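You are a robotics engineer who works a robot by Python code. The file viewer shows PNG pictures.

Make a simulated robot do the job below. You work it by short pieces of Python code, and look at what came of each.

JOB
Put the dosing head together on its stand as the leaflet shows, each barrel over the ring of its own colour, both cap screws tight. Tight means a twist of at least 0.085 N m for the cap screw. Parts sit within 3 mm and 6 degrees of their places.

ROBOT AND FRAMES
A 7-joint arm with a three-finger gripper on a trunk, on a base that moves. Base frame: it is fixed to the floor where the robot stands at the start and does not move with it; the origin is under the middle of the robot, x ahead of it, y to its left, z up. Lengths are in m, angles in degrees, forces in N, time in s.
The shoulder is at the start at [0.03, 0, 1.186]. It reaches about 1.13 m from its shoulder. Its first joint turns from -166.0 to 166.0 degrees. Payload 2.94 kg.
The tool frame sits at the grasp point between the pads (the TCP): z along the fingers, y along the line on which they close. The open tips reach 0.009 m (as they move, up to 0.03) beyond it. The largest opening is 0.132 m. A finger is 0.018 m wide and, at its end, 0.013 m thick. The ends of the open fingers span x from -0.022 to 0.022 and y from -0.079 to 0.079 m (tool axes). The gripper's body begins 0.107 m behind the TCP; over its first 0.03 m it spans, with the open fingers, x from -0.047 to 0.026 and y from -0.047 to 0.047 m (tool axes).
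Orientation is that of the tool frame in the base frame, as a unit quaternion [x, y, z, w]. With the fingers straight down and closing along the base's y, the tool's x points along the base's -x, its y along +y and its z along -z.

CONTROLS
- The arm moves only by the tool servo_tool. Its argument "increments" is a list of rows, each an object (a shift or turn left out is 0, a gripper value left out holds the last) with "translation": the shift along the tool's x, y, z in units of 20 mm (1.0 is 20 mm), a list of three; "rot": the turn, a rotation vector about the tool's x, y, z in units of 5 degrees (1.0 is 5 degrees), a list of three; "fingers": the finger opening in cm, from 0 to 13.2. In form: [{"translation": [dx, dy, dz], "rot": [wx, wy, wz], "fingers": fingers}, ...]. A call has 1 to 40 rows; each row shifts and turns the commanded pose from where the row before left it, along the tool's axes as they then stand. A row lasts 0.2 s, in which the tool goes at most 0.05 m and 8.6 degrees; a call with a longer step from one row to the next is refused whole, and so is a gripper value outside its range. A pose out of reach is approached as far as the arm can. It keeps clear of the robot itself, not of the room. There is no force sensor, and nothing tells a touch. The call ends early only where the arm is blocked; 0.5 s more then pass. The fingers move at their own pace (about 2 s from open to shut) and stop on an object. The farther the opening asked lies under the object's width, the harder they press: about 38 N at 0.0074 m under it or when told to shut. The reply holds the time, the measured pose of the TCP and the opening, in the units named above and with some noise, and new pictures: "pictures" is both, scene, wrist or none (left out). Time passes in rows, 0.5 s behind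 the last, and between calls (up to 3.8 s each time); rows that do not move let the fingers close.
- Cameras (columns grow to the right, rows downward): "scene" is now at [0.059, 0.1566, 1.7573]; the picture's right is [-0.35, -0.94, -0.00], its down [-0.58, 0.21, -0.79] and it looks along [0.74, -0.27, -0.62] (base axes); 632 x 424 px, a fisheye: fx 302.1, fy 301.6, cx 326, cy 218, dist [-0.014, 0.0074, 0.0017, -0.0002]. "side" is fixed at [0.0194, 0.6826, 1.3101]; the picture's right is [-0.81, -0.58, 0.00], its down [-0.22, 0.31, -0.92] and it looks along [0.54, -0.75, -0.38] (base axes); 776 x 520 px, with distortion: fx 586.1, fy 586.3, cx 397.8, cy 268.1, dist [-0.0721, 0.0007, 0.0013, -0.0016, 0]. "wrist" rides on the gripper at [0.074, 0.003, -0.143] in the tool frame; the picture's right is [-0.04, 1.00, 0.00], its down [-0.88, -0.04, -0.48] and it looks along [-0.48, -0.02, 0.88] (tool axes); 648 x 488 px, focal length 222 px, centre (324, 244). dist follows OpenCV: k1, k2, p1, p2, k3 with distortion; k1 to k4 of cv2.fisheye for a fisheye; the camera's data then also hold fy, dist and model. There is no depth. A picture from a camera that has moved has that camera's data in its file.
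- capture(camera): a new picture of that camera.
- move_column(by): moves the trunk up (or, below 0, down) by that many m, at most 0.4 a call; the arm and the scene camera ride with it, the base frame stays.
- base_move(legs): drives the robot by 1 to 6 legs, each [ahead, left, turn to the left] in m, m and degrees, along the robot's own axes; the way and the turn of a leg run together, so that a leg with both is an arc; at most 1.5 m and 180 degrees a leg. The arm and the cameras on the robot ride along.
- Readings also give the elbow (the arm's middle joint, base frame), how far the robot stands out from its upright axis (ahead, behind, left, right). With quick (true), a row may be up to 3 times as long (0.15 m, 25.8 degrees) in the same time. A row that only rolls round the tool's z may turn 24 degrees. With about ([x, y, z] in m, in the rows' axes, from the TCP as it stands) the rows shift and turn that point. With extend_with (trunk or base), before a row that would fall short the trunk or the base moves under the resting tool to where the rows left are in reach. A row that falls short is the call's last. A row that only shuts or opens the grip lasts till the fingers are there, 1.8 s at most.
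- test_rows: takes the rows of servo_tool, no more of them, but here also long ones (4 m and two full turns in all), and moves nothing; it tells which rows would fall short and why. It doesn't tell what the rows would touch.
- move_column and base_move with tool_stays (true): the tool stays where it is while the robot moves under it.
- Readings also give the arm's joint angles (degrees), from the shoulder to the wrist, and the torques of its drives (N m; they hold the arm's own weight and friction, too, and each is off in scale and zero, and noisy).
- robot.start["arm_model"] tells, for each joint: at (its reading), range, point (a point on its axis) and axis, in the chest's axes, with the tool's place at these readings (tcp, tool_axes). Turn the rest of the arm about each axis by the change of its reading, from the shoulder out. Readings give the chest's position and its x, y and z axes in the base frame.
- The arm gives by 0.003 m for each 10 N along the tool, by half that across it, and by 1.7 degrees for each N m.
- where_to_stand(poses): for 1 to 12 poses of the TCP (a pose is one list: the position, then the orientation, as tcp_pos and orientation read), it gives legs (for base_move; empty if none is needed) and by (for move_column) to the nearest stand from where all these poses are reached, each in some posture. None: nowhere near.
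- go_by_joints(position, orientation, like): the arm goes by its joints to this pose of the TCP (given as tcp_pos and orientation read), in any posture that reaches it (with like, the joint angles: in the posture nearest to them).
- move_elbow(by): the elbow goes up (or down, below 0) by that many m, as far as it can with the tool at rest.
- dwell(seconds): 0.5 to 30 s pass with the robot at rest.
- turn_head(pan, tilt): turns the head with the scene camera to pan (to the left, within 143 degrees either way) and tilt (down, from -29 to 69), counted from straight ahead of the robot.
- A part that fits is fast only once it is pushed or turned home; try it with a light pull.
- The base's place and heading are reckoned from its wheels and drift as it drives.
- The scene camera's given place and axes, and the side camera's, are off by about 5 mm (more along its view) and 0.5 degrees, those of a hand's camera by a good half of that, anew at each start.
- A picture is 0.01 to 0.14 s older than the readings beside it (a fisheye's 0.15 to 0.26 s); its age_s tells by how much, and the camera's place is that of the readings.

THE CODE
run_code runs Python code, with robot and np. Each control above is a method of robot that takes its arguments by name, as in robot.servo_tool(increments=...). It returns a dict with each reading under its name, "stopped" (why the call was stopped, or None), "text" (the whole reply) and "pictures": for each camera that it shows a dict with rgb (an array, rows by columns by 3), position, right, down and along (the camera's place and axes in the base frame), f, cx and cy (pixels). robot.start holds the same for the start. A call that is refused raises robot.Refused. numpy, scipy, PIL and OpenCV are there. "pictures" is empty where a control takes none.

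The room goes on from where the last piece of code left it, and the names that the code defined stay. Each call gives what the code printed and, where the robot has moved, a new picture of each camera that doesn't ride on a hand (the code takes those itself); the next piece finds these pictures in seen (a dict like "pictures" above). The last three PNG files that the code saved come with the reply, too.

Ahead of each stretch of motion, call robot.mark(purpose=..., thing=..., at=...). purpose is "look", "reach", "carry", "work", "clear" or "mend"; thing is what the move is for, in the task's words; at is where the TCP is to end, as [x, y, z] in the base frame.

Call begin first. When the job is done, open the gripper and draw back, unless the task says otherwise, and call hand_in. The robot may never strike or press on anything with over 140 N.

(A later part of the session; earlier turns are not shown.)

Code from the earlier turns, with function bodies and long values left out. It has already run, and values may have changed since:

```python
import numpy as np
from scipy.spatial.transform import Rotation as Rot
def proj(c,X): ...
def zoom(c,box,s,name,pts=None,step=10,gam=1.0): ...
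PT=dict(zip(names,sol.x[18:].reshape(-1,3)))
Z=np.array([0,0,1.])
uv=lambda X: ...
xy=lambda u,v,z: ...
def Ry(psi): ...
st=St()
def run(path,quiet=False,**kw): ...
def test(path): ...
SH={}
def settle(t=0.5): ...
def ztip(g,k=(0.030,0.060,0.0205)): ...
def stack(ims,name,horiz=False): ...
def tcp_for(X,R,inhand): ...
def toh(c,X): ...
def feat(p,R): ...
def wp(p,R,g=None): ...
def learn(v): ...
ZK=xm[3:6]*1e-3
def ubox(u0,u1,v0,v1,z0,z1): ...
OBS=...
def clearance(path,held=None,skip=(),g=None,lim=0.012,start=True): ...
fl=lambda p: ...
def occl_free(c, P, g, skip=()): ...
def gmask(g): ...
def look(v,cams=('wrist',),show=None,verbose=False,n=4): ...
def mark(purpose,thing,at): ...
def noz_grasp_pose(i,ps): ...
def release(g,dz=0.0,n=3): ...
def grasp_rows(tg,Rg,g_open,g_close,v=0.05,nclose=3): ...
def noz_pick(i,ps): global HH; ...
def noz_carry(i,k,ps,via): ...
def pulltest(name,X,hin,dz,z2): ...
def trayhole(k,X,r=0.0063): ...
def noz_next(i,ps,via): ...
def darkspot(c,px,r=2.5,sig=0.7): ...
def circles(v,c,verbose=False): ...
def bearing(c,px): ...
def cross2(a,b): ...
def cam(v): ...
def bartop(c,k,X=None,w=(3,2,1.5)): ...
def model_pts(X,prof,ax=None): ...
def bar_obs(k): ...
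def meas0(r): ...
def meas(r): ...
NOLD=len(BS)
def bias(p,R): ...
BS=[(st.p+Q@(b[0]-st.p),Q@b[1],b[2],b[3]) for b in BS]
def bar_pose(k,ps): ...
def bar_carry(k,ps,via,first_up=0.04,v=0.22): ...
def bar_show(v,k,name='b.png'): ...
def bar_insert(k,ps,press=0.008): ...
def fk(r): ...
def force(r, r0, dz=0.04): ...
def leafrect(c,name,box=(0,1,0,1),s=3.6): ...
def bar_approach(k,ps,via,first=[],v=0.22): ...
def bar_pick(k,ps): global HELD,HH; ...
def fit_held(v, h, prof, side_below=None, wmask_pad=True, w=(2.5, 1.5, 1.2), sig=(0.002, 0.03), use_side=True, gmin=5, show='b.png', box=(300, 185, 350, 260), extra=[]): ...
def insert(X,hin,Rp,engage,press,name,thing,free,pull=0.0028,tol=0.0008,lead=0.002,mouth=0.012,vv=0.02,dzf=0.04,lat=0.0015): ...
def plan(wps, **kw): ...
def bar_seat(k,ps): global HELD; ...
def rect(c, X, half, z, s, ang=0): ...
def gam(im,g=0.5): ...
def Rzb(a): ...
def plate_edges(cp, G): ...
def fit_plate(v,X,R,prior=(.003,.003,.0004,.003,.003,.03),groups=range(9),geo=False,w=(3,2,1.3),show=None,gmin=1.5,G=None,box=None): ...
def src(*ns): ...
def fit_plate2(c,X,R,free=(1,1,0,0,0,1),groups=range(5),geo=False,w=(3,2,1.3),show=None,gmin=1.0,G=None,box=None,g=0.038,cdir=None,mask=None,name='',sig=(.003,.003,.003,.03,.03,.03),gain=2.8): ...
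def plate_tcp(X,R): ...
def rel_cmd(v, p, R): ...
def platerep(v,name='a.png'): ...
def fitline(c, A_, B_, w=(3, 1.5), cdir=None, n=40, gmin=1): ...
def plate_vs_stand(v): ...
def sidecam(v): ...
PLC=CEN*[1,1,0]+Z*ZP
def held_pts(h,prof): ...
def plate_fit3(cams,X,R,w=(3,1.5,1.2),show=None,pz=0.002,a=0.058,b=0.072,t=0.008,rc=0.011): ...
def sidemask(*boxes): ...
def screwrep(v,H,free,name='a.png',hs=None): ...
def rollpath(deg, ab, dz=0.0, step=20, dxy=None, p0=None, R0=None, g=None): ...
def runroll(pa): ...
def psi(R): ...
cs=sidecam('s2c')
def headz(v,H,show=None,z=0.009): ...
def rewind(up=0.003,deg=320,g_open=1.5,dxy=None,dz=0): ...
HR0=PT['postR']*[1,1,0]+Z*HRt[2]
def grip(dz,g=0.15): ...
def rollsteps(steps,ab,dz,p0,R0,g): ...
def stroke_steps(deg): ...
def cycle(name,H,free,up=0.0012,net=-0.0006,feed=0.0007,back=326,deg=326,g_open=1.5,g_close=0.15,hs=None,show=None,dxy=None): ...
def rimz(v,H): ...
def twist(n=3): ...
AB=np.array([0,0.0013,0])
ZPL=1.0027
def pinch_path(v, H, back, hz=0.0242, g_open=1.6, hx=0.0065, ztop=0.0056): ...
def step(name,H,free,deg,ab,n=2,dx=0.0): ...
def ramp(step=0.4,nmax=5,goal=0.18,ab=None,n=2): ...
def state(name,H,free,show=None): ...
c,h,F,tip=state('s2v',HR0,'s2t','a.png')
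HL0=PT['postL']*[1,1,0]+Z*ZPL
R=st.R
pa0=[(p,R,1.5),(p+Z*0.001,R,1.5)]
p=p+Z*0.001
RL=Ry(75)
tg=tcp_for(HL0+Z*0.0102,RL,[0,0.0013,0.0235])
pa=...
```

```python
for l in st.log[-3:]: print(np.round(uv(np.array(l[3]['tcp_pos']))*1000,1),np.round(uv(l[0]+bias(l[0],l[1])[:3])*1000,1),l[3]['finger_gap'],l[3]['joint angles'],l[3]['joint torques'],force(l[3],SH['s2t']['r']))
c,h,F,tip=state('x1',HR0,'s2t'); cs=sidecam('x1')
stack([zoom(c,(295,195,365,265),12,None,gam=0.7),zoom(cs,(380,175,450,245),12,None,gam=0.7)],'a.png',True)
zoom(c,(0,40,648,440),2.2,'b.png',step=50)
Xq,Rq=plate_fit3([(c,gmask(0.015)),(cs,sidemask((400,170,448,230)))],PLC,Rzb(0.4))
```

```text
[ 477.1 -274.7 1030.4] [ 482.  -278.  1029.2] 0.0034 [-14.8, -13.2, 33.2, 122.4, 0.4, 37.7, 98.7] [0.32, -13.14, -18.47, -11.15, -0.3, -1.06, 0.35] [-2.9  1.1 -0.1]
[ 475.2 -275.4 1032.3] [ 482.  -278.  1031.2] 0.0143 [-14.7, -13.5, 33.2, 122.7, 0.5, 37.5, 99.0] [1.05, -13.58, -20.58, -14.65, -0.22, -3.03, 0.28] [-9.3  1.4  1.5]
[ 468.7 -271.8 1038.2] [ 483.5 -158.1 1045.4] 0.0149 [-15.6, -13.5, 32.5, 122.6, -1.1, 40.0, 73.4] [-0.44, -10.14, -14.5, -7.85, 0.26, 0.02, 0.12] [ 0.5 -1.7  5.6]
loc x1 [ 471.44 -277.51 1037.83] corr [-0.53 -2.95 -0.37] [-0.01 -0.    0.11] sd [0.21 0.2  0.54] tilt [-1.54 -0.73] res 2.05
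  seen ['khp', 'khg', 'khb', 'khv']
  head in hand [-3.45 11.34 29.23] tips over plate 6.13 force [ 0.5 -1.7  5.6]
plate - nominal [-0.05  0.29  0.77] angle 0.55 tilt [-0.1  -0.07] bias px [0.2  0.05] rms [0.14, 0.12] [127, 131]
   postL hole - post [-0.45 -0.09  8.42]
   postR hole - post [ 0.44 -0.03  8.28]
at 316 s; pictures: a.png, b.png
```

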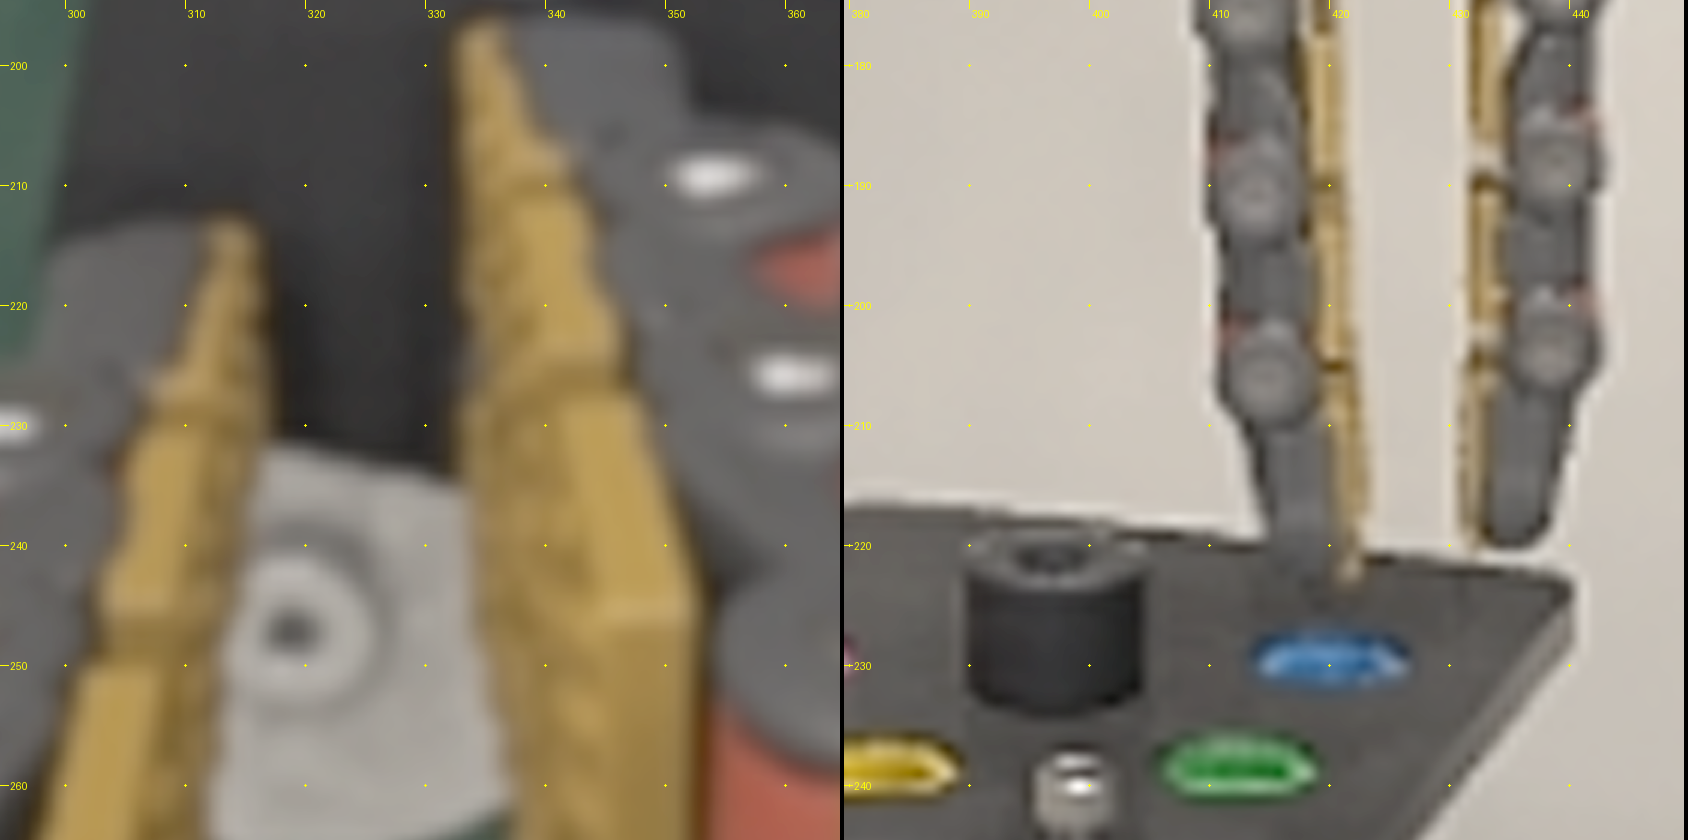

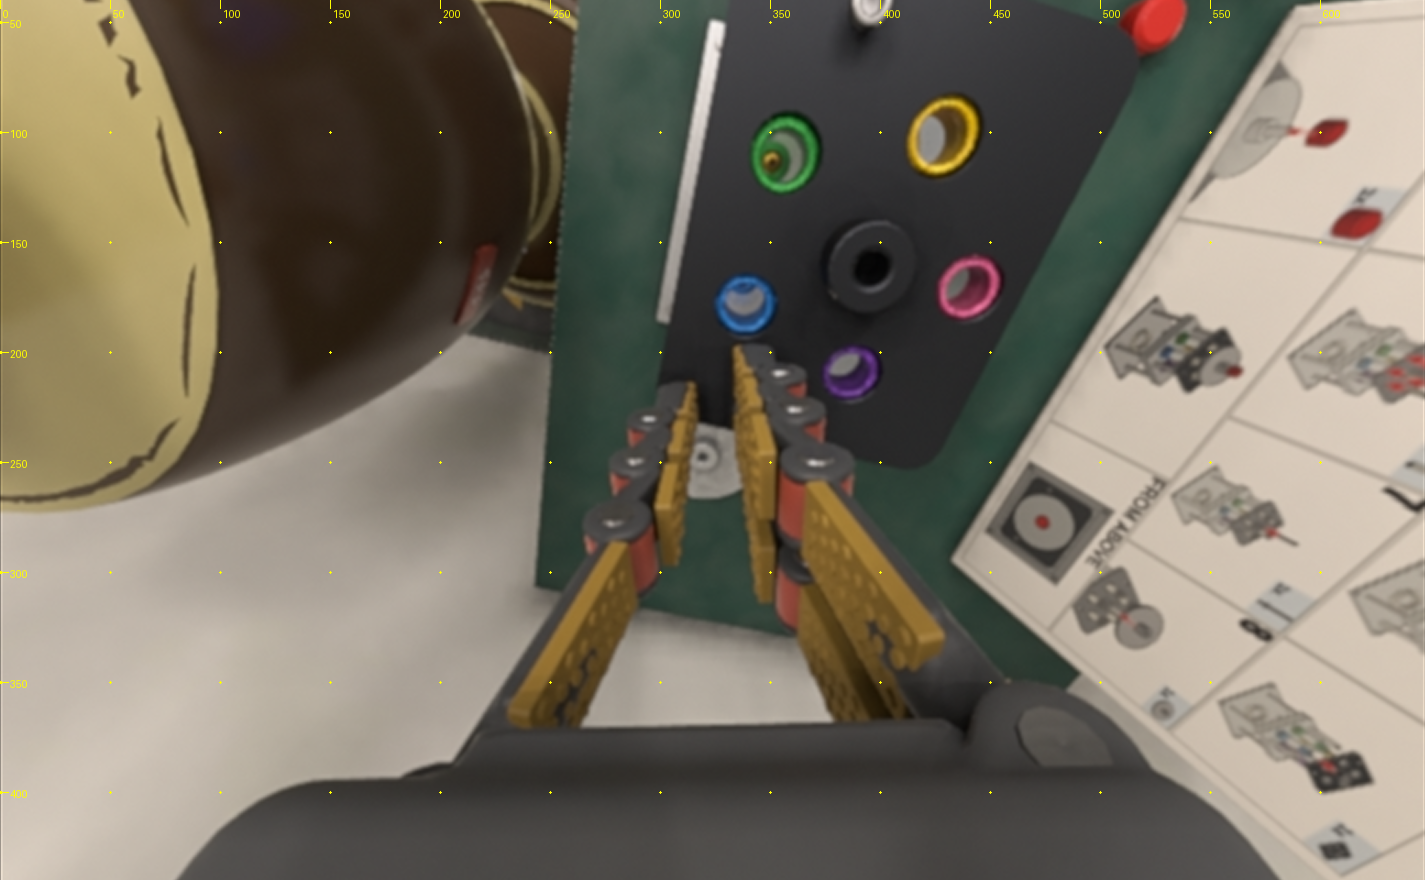

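```python
NOLD2=len(BS)
def bias(p,R):
    F=np.array([feat(b[0],b[1]) for b in BS]); Y=np.array([b[2] for b in BS]); f=feat(p,R); n=len(BS); t=np.arange(n)
    def kern(A,B,ta,tb):
        d2=((A[:,None]-B[None])**2).sum(-1); dt=np.abs(ta[:,None]-tb[None]); ep=(ta[:,None]>=NOLD)&(tb[None]>=NOLD); e2=(ta[:,None]>=NOLD2)&(tb[None]>=NOLD2)
        return 4+3*np.exp(-d2/2)+0.15*np.exp(-d2*25/2)+0.25*np.exp(-dt/8.)+ep*(1+1.5*np.exp(-d2/4))+e2*1.5
    K=kern(F,F,t,t)+np.eye(n)*0.3
    return (kern(f[None],F,np.array([max(n-1.,NOLD2)]),t)@np.linalg.solve(K,Y))[0]
HR0=PT['postR']*[1,1,0]+Z*ZPL; Rr=Ry(-10); tg=tcp_for(HR0+Z*0.0056,Rr,[0,0.0013,0.0235])
pa=plan([(st.p+Z*0.008,None,1.5),wp(tg+Z*0.014,Ry(-35)),wp(tg+Z*0.011,Rr)],v=0.04,w=40,blend=0.003)
clearance(pa,lim=0.02); mark('mend','cap screw',tg); run(pa); settle()
c=look('x2',('wrist','side'),n=8); X=headz('x2',HR0,'a.png',z=0.006); learn('x2'); print(toh(c,HR0+Z*0.0056)*1000,force(st.last,SH['s2t']['r']))
def topview(v,X,half=0.008,s=40):
    im=rect(cam(v),X,half,X[2],s).astype(float); lo,hi=np.percentile(im,3),np.percentile(im,97); return np.clip((im-lo)/(hi-lo)*255,0,255).astype(np.uint8)
stack([topview(v,HR0+Z*0.006) for v in ('s2n','s2t','x2')],'b.png',True)
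```

```text
clearance {'scR': (np.float64(2.7), 0), 'plate': (np.float64(8.0), 0), 'postR': (np.float64(16.5), 0), 'platehub': (np.float64(16.7), 0)} rows 11
t=318.5 uvz [ 485.7 -283.7 1037.7] err [ 3.4 -4.4 -5.1] rot [ 0.33  0.39 -0.23] gap 0.0152 q [-13.8, -13.2, 32.6, 121.8, 0.6, 39.0, 6.5] tq [-0.3, -13.21, -17.35, -9.48, -0.17, -0.08, 0.23] 
t=319.0 uvz [ 485.5 -283.8 1038. ] err [ 3.2 -4.4 -4.8] rot [ 0.31  0.28 -0.23] gap 0.0152 q [-13.8, -13.2, 32.6, 121.8, 0.5, 39.0, 6.7] tq [-0.12, -12.42, -16.97, -9.61, -0.13, -0.15, 0.13] 
loc x2 [ 484.6  -283.34 1037.64] corr [-0.94  0.42 -0.36] [ 0.02 -0.05 -0.22] sd [0.21 0.22 0.25] tilt [-0.23  0.32] res 1.59
  seen ['sp', 'dtop', 'Th1', 'Th2', 'Th3', 'Th5', 'Th4', 'khy', 'khg', 'khb']
head by wrist [-0.02 -0.15  5.63] r 5.27 n 50 rms 0.22 in hand [ 2.87  4.54 29.34]
  off [ 2.58 -2.59 -4.57] [ 0.18  0.39 -0.14] pred [0.27 1.43 0.59]
[ 2.8734  4.6916 29.3739] [-0.1  0.1  0.1]
at 319 s; pictures: scene, side, a.png, b.png
```

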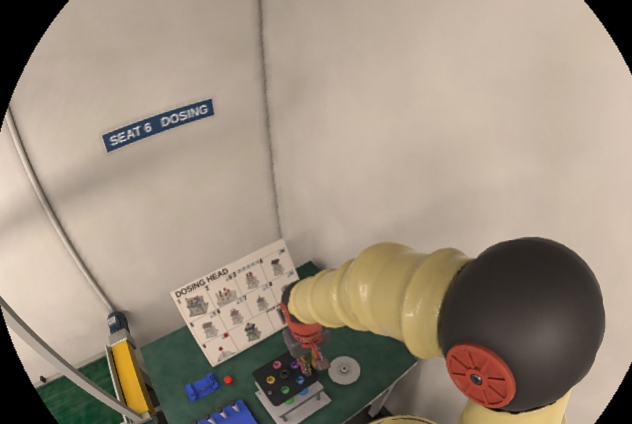

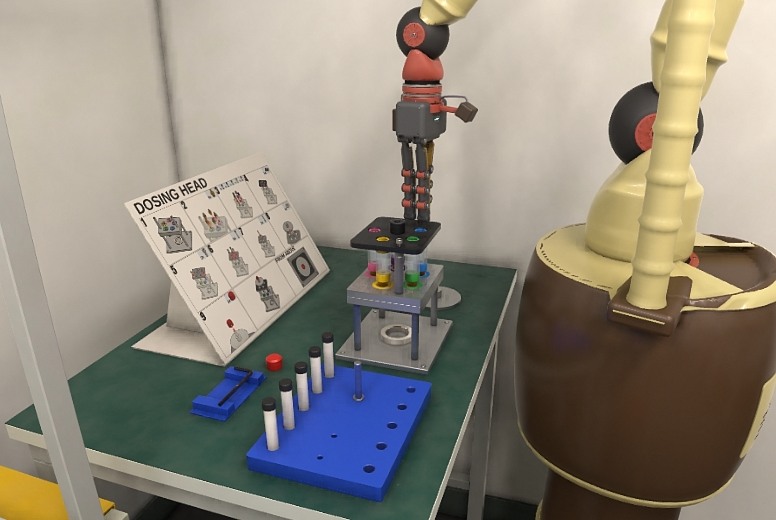

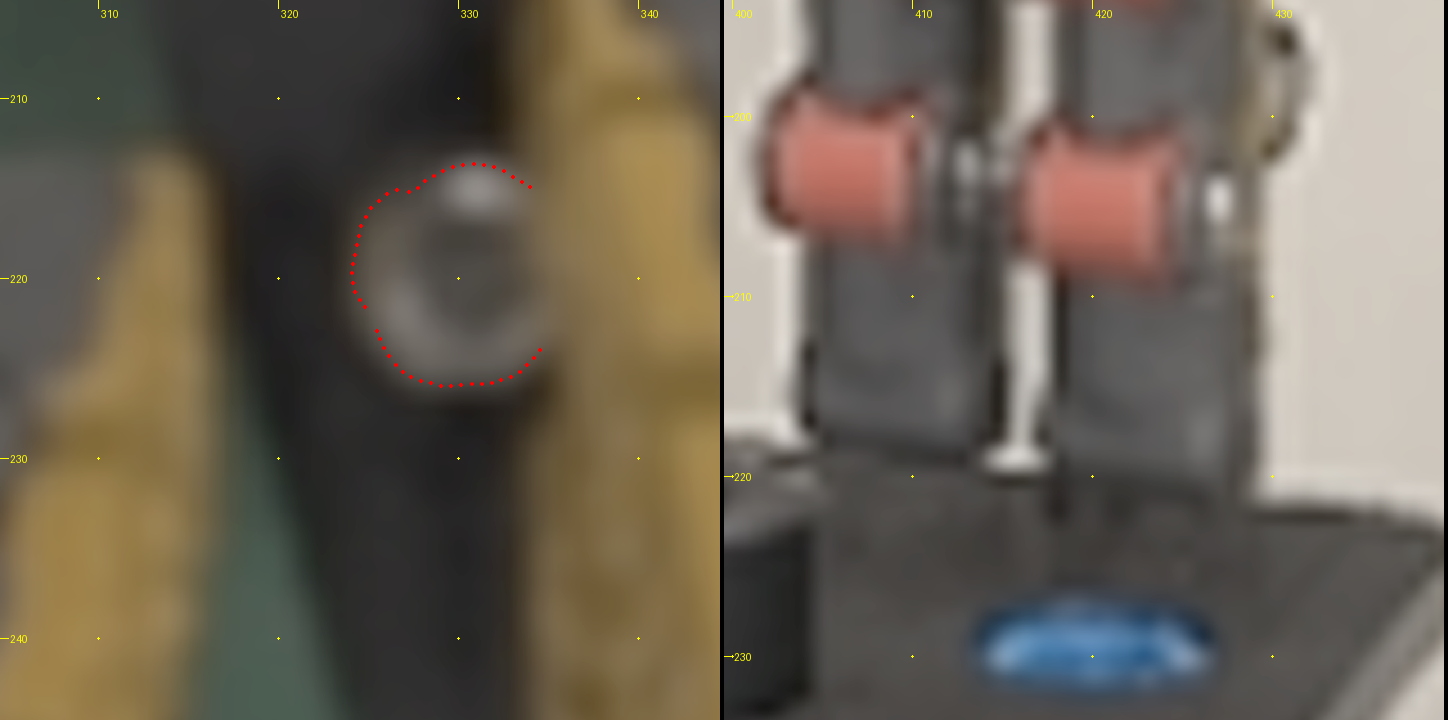

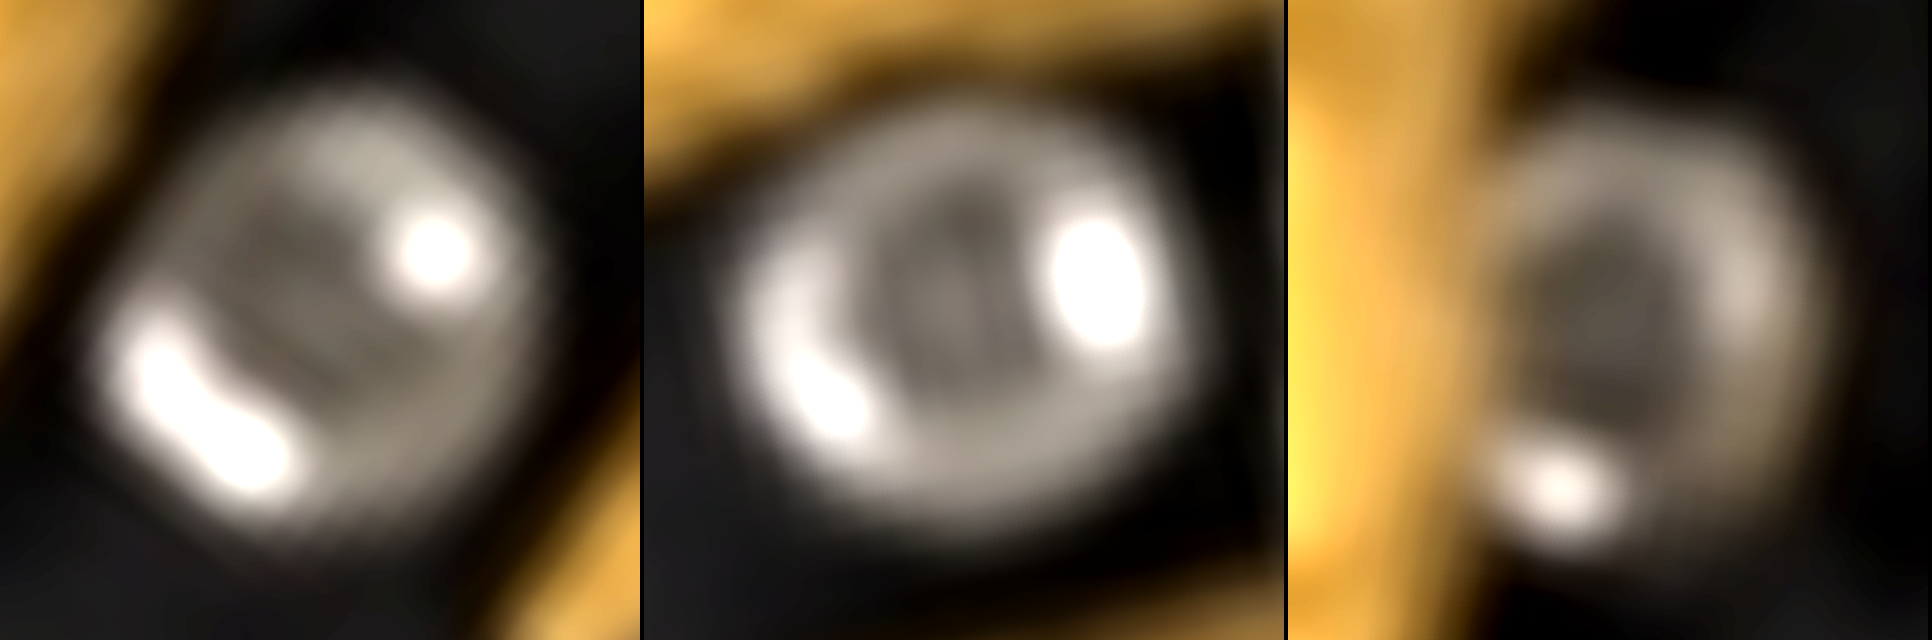

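```python
p_,R_,y,_=BS.pop(); b=bias(st.p,st.R); print(np.round(uv(y[:3]-b[:3])*1000,2),np.round(np.degrees(uv(y[3:]-b[3:])),2))
st.p=st.p+y[:3]-b[:3]; st.R=Rot.from_rotvec(y[3:]-b[3:]).as_matrix()@st.R; SH['x2']['cmd']=(st.p.copy(),st.R.copy(),st.g); learn('x2')
tg=tcp_for(HR0+Z*0.0056,Rr,[0,0.0013,0.0235])
pa=plan([wp(tg+Z*0.0075,Rr,1.5),wp(tg+Z*0.003,Rr,1.5)],v=0.015,blend=0.001); run(pa)
c,h,F,tip=state('x3',HR0,'x2','a.png')
```

```text
[ 2.31 -4.02 -5.17] [ 0.32  0.23 -0.46]
  off [0.27 1.43 0.59] [-0.14  0.16  0.32] pred [0.33 1.47 0.63]
t=320.5 uvz [ 482.7 -279.3 1034.2] err [ 0.4  0.  -0.6] rot [-0.03 -0.11  0.11] gap 0.0152 q [-14.7, -13.6, 32.9, 122.4, 0.0, 38.1, 7.5] tq [-0.31, -12.36, -16.83, -9.73, -0.22, -0.27, 0.16] 
loc x3 [ 481.83 -279.42 1034.89] corr [-0.91 -0.11  0.69] [ 0.01 -0.01 -0.13] sd [0.24 0.24 0.25] tilt [ 0.12 -0.02] res 1.76
  seen ['sp', 'dtop', 'Th1', 'Th2', 'Th3', 'Th5', 'Th4', 'khy', 'khg', 'khb']
  head in hand [-0.37  1.48 26.59] tips over plate 3.16 force [-0.4  0.3  0.6]
at 321 s; pictures: scene, side, a.png
```

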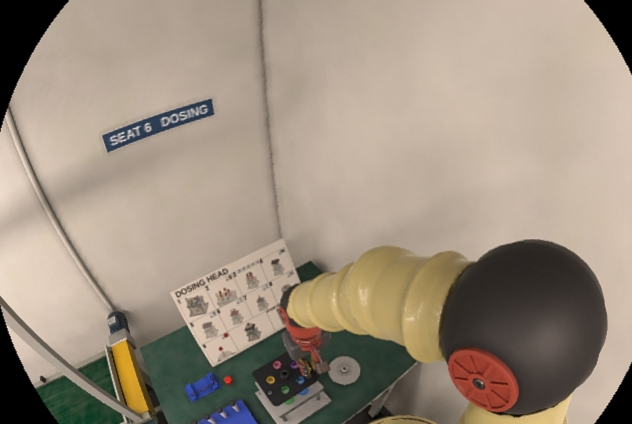

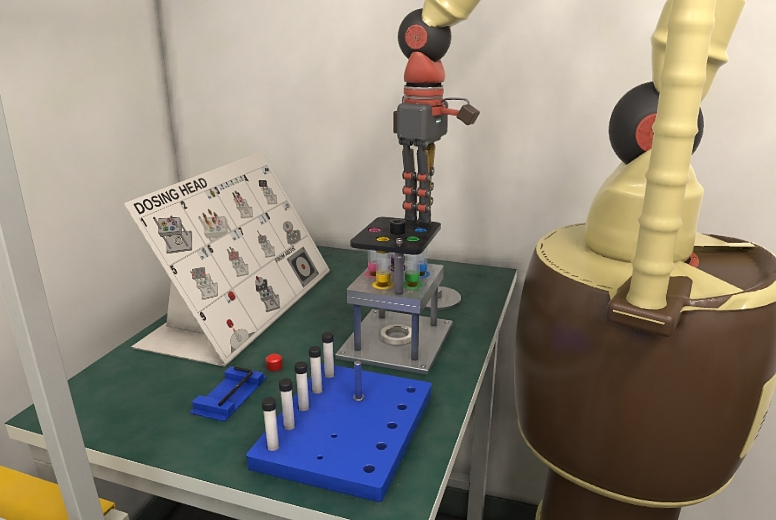

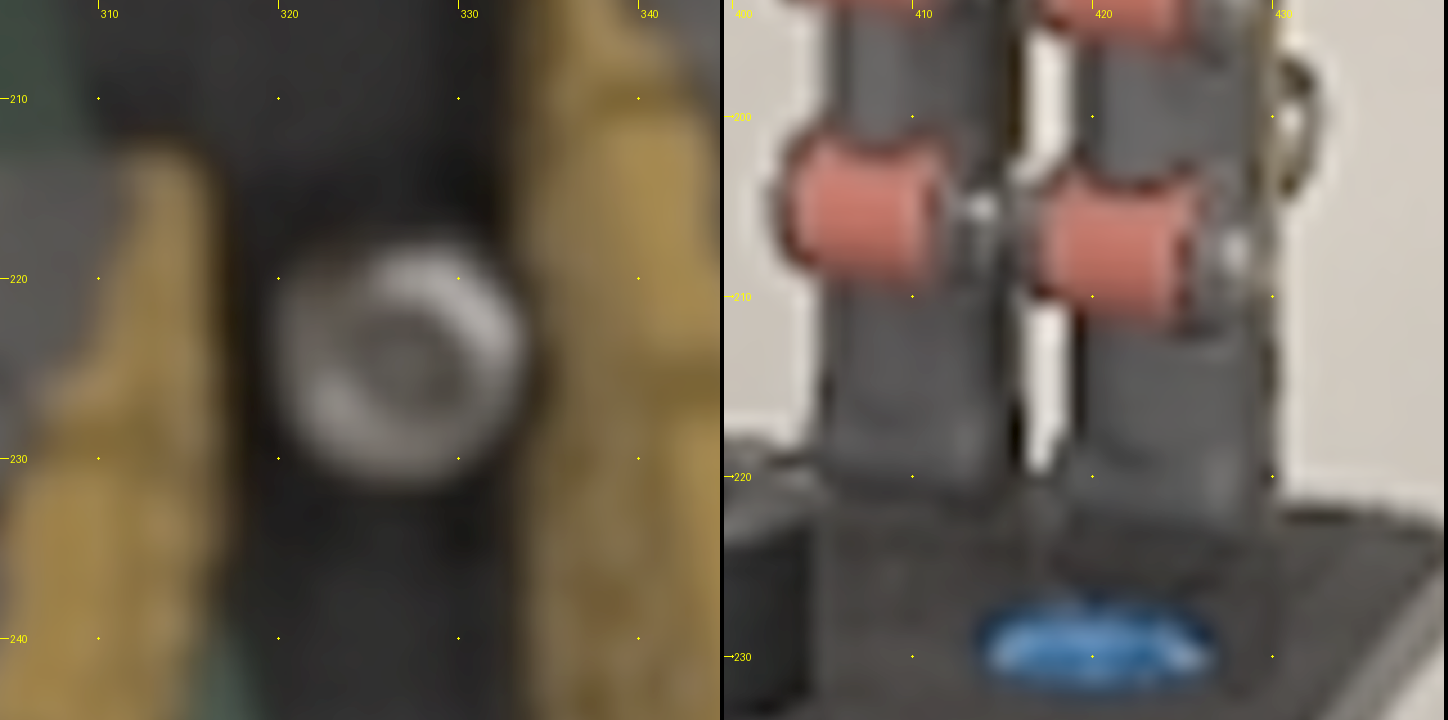

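```python
p=st.p-Z*0.0038; mark('work','cap screw',HR0+Z*0.029); run([(st.p-Z*0.002,st.R,1.5),(p,st.R,1.5),(p,st.R,1.5),(p,st.R,0.15),(p,st.R,0.15)])
c,h,F,tip=state('x4',HR0,'x2')
def turn_read(deg,n=2,dz=0.0):
    k=max(0,int(np.ceil((deg-2.5)/6))); steps=([(deg-2.5)/k]*k if k else [])+[1.5,0.7,0.3]
    run(rollsteps(steps,AB,dz,st.p,st.R,st.g),quiet=True); t0=st.last['joint torques'][6]-0.094; t=twist(n); print('  first %.2f'%t0,'force',force(st.last,SH['x2']['r'])); return t,st.last['finger_gap']
for d in (5,10,15):
    t,g=turn_read(d)
    if t>0.15 or g<0.004: break
c,h,F,tip=state('x5',HR0,'x2','a.png')
```

```text
t=322.5 uvz [ 483.6 -280.  1031.7] err [ 1.3 -0.7  0.7] rot [-0.28 -0.17  0.34] gap 0.0055 q [-14.9, -13.3, 33.2, 122.4, -0.3, 37.4, 7.7] tq [-1.33, -11.82, -15.62, -7.87, 0.57, 0.13, 0.3] 
loc x4 [ 482.49 -279.69 1030.86] corr [-1.08  0.29 -0.84] [ 0.08 -0.02 -0.08] sd [0.21 0.22 0.3 ] tilt [ 0.19 -0.2 ] res 1.78
  seen ['sp', 'dtop', 'Th1', 'Th2', 'Th3', 'Th5', 'Th4', 'khy', 'khg', 'khb']
  head in hand [ 0.35  1.7  22.56] tips over plate 0.22 force [ 0.9 -3.7  2.5]
  twist [0.43, 0.3] -> 0.271 gap 0.0061 q7 12.8
  first 0.24 force [ 2.  -4.4  0.7]
loc x5 [ 482.49 -279.49 1030.96] corr [-0.92  0.35 -0.74] [ 0.02 -0.04 -0.07] sd [0.2  0.2  0.23] tilt [ 0.06 -0.35] res 2.0
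  seen ['sp', 'dtop', 'Th1', 'Th2', 'Th3', 'Th4', 'khp', 'khy', 'khg', 'khb']
  head in hand [ 0.41  1.53 22.65] tips over plate 0.24 force [ 2.  -4.4  0.7]
at 324 s; pictures: scene, side, a.png
```

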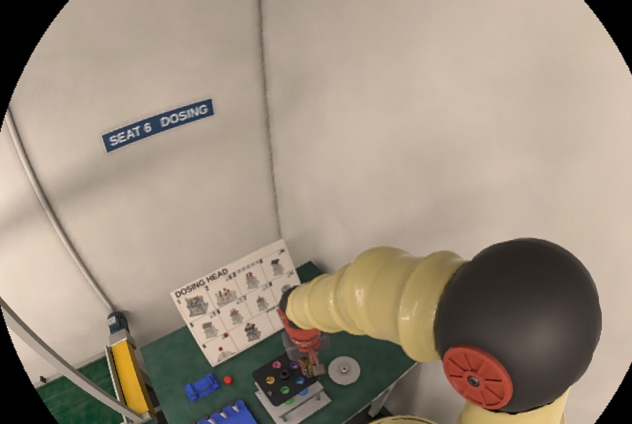

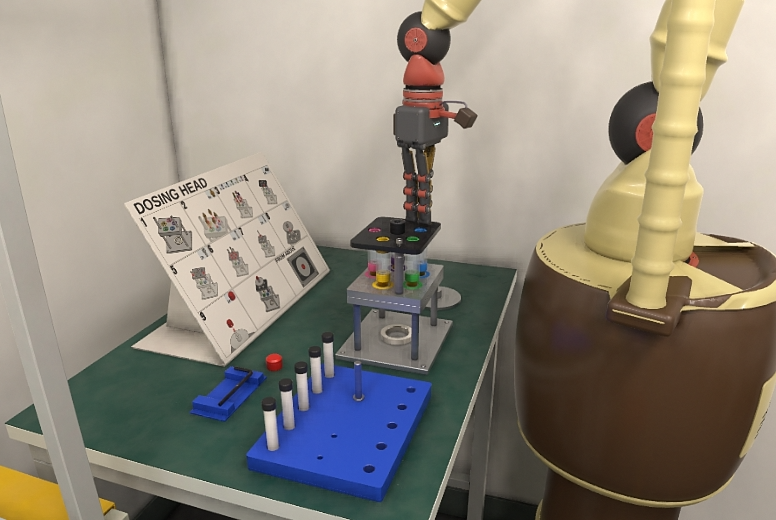

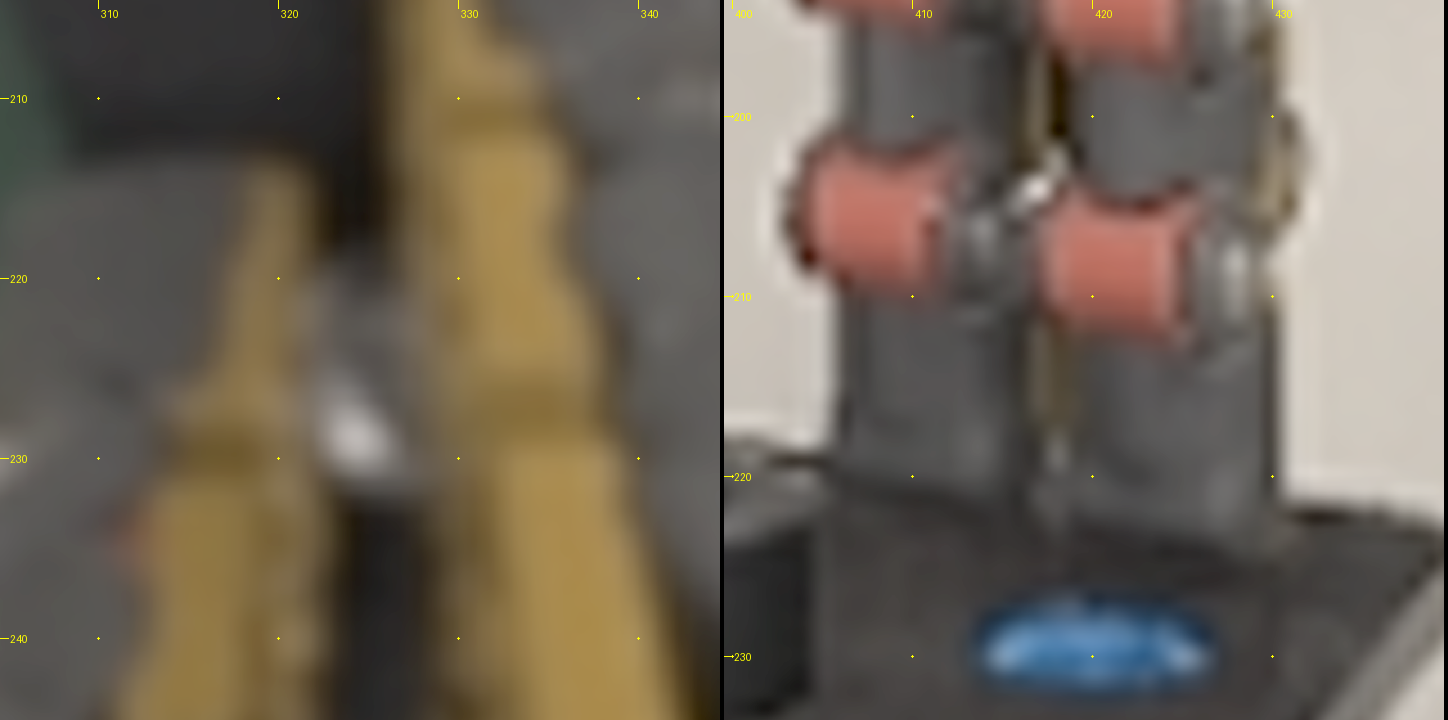

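```python
z0=c['tp'][2]
pa=[(st.p+Z*0.002,st.R,st.g),(st.p+Z*0.004,st.R,st.g)]; pa+=rollsteps([4,4,1.5,0.7,0.3],AB,0,pa[-1][0],st.R,st.g); run(pa); twist(3)
c,h,F,tip=state('x6',HR0,'x2','a.png'); print('rose',(c['tp'][2]-z0)*1000)
```

```text
t=326.1 uvz [ 483.1 -279.7 1032. ] err [ 1.2 -0.5 -2.9] rot [ 0.16 -0.18  0.44] gap 0.007 q [-14.5, -13.7, 33.2, 122.7, 0.3, 37.3, 22.2] tq [0.11, -14.5, -19.05, -9.61, -0.13, 1.21, 0.29] 
  twist [0.25, 0.29, 0.21] -> 0.156 gap 0.007 q7 22.2
loc x6 [ 482.01 -279.64 1031.31] corr [-1.12  0.1  -0.79] [-0.04 -0.04 -0.06] sd [0.17 0.18 0.23] tilt [0.27 0.24] res 2.01
  seen ['sp', 'dtop', 'Th1', 'Th2', 'khp', 'khy', 'khg', 'khb']
  head in hand [ 0.29  1.53 23.02] tips over plate 0.47 force [  4.6   0.4 -10.1]
rose 0.34564558161598313
at 328 s; pictures: scene, side, a.png
```

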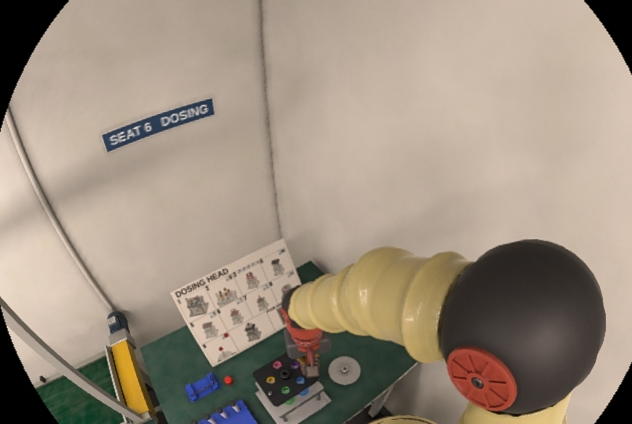

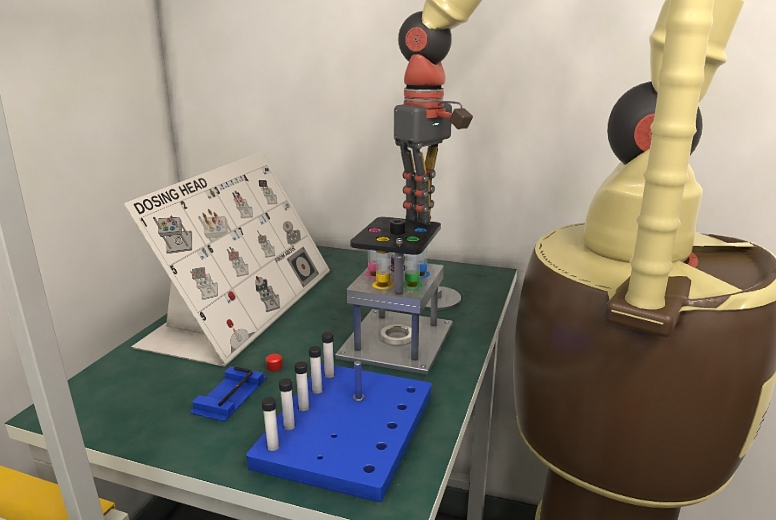

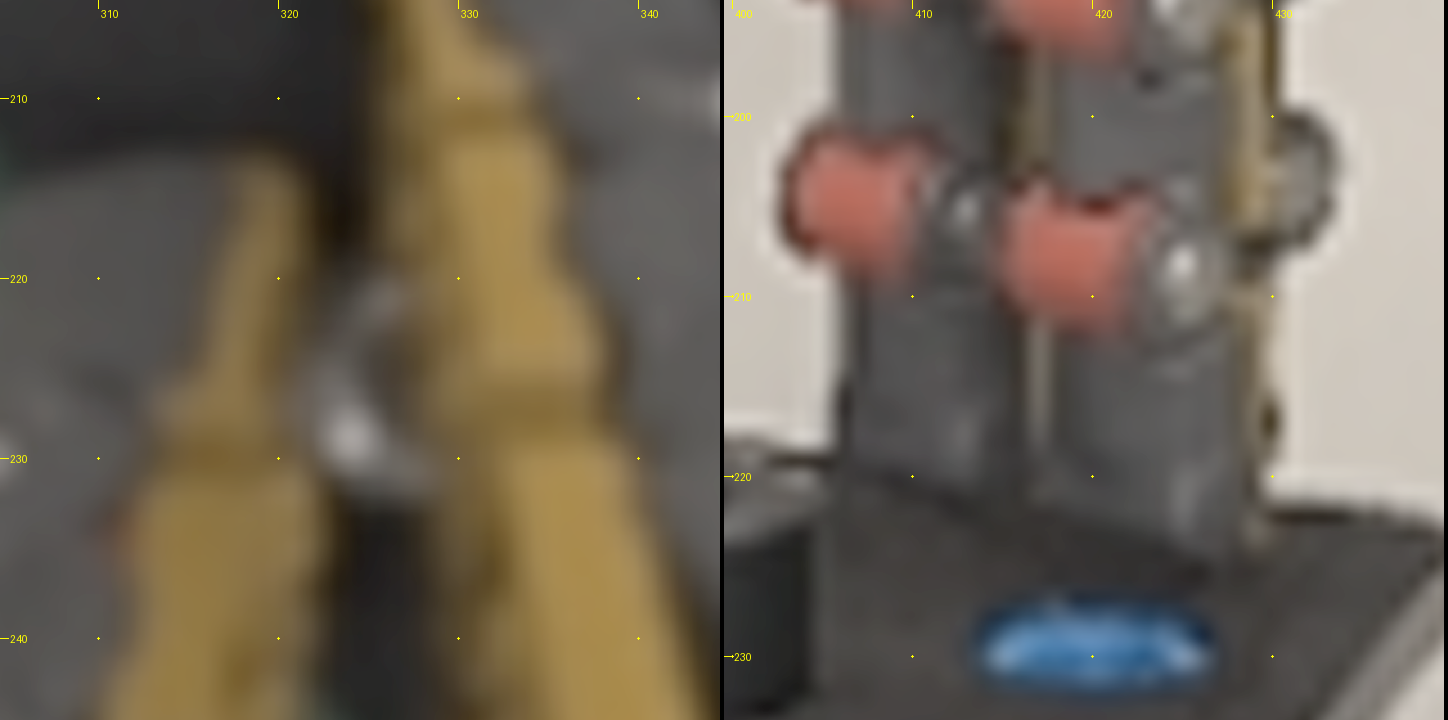

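```python
mark('clear','cap screw',HR0+Z*0.04); run([(st.p,st.R,1.8),(st.p,st.R,1.8)])
c,h,F,tip=state('x7',HR0,'x2','a.png')
```

```text
t=328.7 uvz [ 481.4 -279.6 1035.2] err [-0.6 -0.4  0.3] rot [ 0.2  -0.08  0.21] gap 0.0181 q [-14.5, -13.7, 33.0, 122.5, 0.3, 37.9, 22.4] tq [0.22, -12.79, -17.15, -9.16, -0.11, -0.3, 0.09] 
loc x7 [ 481.63 -279.78 1034.27] corr [ 0.25 -0.16 -0.93] [-0.05 -0.04 -0.05] sd [0.2  0.21 0.28] tilt [0.13 0.16] res 2.09
  seen ['sp', 'dtop', 'Th1', 'Th2', 'khp', 'khy', 'khg', 'khb']
  head in hand [-0.03  1.86 25.97] tips over plate 2.29 force [-0.3  0.1  0.5]
at 329 s; pictures: scene, side, a.png
```

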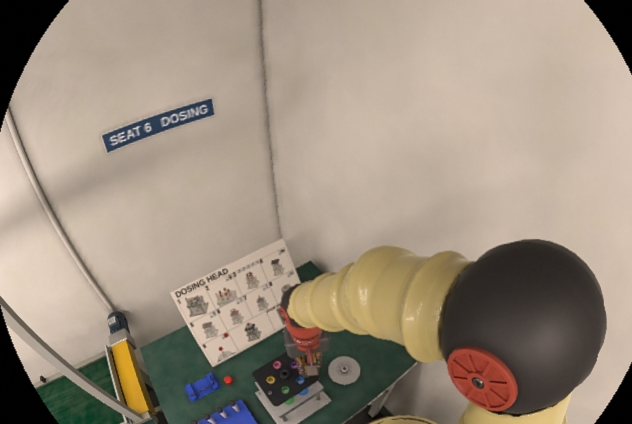

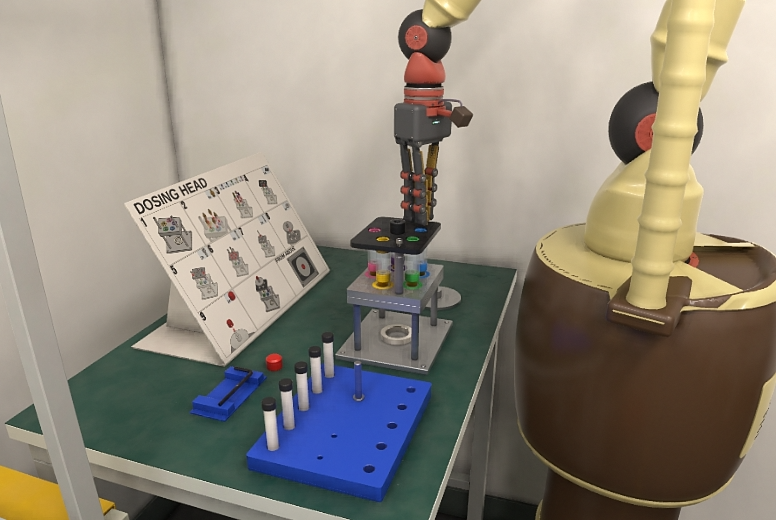

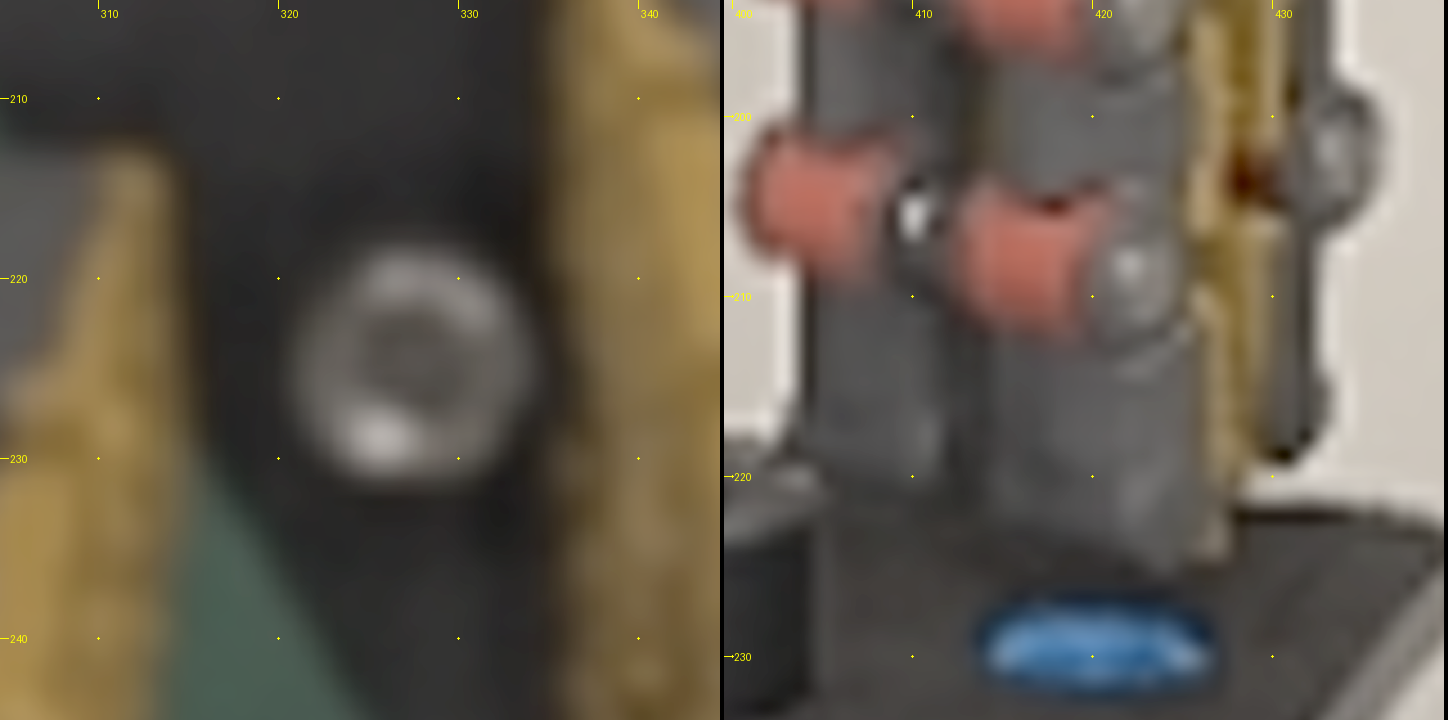

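```python
learn('x7')
RL=Ry(115); tg=tcp_for(HL0+Z*0.0102,RL,[0,0.0013,0.0235])
pa=plan([(st.p+Z*0.012,None,None),wp(xy(0.480,-0.268,1.062),Ry(0),1.5),wp(xy(0.478,-0.235,1.066),Ry(30)),wp(xy(0.478,-0.185,1.066),Ry(70)),wp(tg+Z*0.02,Ry(105)),wp(tg+Z*0.009,RL)],v=0.08,w=41,blend=0.006)
clearance(pa,lim=0.02); mark('reach','cap screw',tg); run(pa); settle()
c=look('s1g',('wrist','side'),n=8); X=headz('s1g',HL0,'a.png',z=0.010); learn('s1g'); print(toh(c,HL0+Z*0.0102)*1000)
cs=sidecam('s1g'); zoom(cs,(405,205,440,235),24,'b.png',gam=0.7,pts=proj(cs,model_pts(HR0*[1,1,0]+Z*ZPL,[(0.005,0),(0.005,0.0056)])[::4]))
```

```text
off [-0.09  0.84 -0.17] [0.02 0.04 0.51] pred [0.23 1.39 0.44]
  clearance {'scR': (np.float64(3.5), 0), 'scL': (np.float64(4.6), 19), 'plate': (np.float64(6.5), 0), 'platehub': (np.float64(11.3), 5), 'postR': (np.float64(14.8), 0)} rows 20
t=333.1 uvz [ 483.8 -157.4 1046.8] err [ 0.3 -0.2  1.4] rot [0.15 0.17 0.15] gap 0.0181 q [-33.8, -12.2, 31.9, 119.9, 0.3, 40.3, -98.6] tq [0.19, -13.34, -17.68, -9.84, -0.22, -0.06, 0.11] 
t=333.6 uvz [ 483.7 -157.  1047.3] err [0.3 0.3 1.9] rot [0.08 0.08 0.15] gap 0.0181 q [-33.9, -12.2, 31.8, 119.9, 0.3, 40.3, -98.5] tq [0.22, -13.07, -17.31, -9.89, -0.15, -0.19, 0.11] 
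loc s1g [ 483.41 -156.64 1046.85] corr [-0.28  0.32 -0.45] [ 0.01 -0.02 -0.  ] sd [0.14 0.11 0.32] tilt [-0.07  0.08] res 1.29
  seen ['Th1', 'Th2', 'khp', 'khy', 'khg', 'khb', 'khv']
head by wrist [ 0.09  0.04 10.2 ] r 5.09 n 72 rms 0.09 in hand [ 0.6   1.43 33.95]
  off [-0.87  1.92  1.79] [-0.13  0.18  0.6 ] pred [-0.86  1.33  0.35]
[ 0.5989  1.5305 33.9497]
at 334 s; pictures: scene, side, a.png, b.png
```

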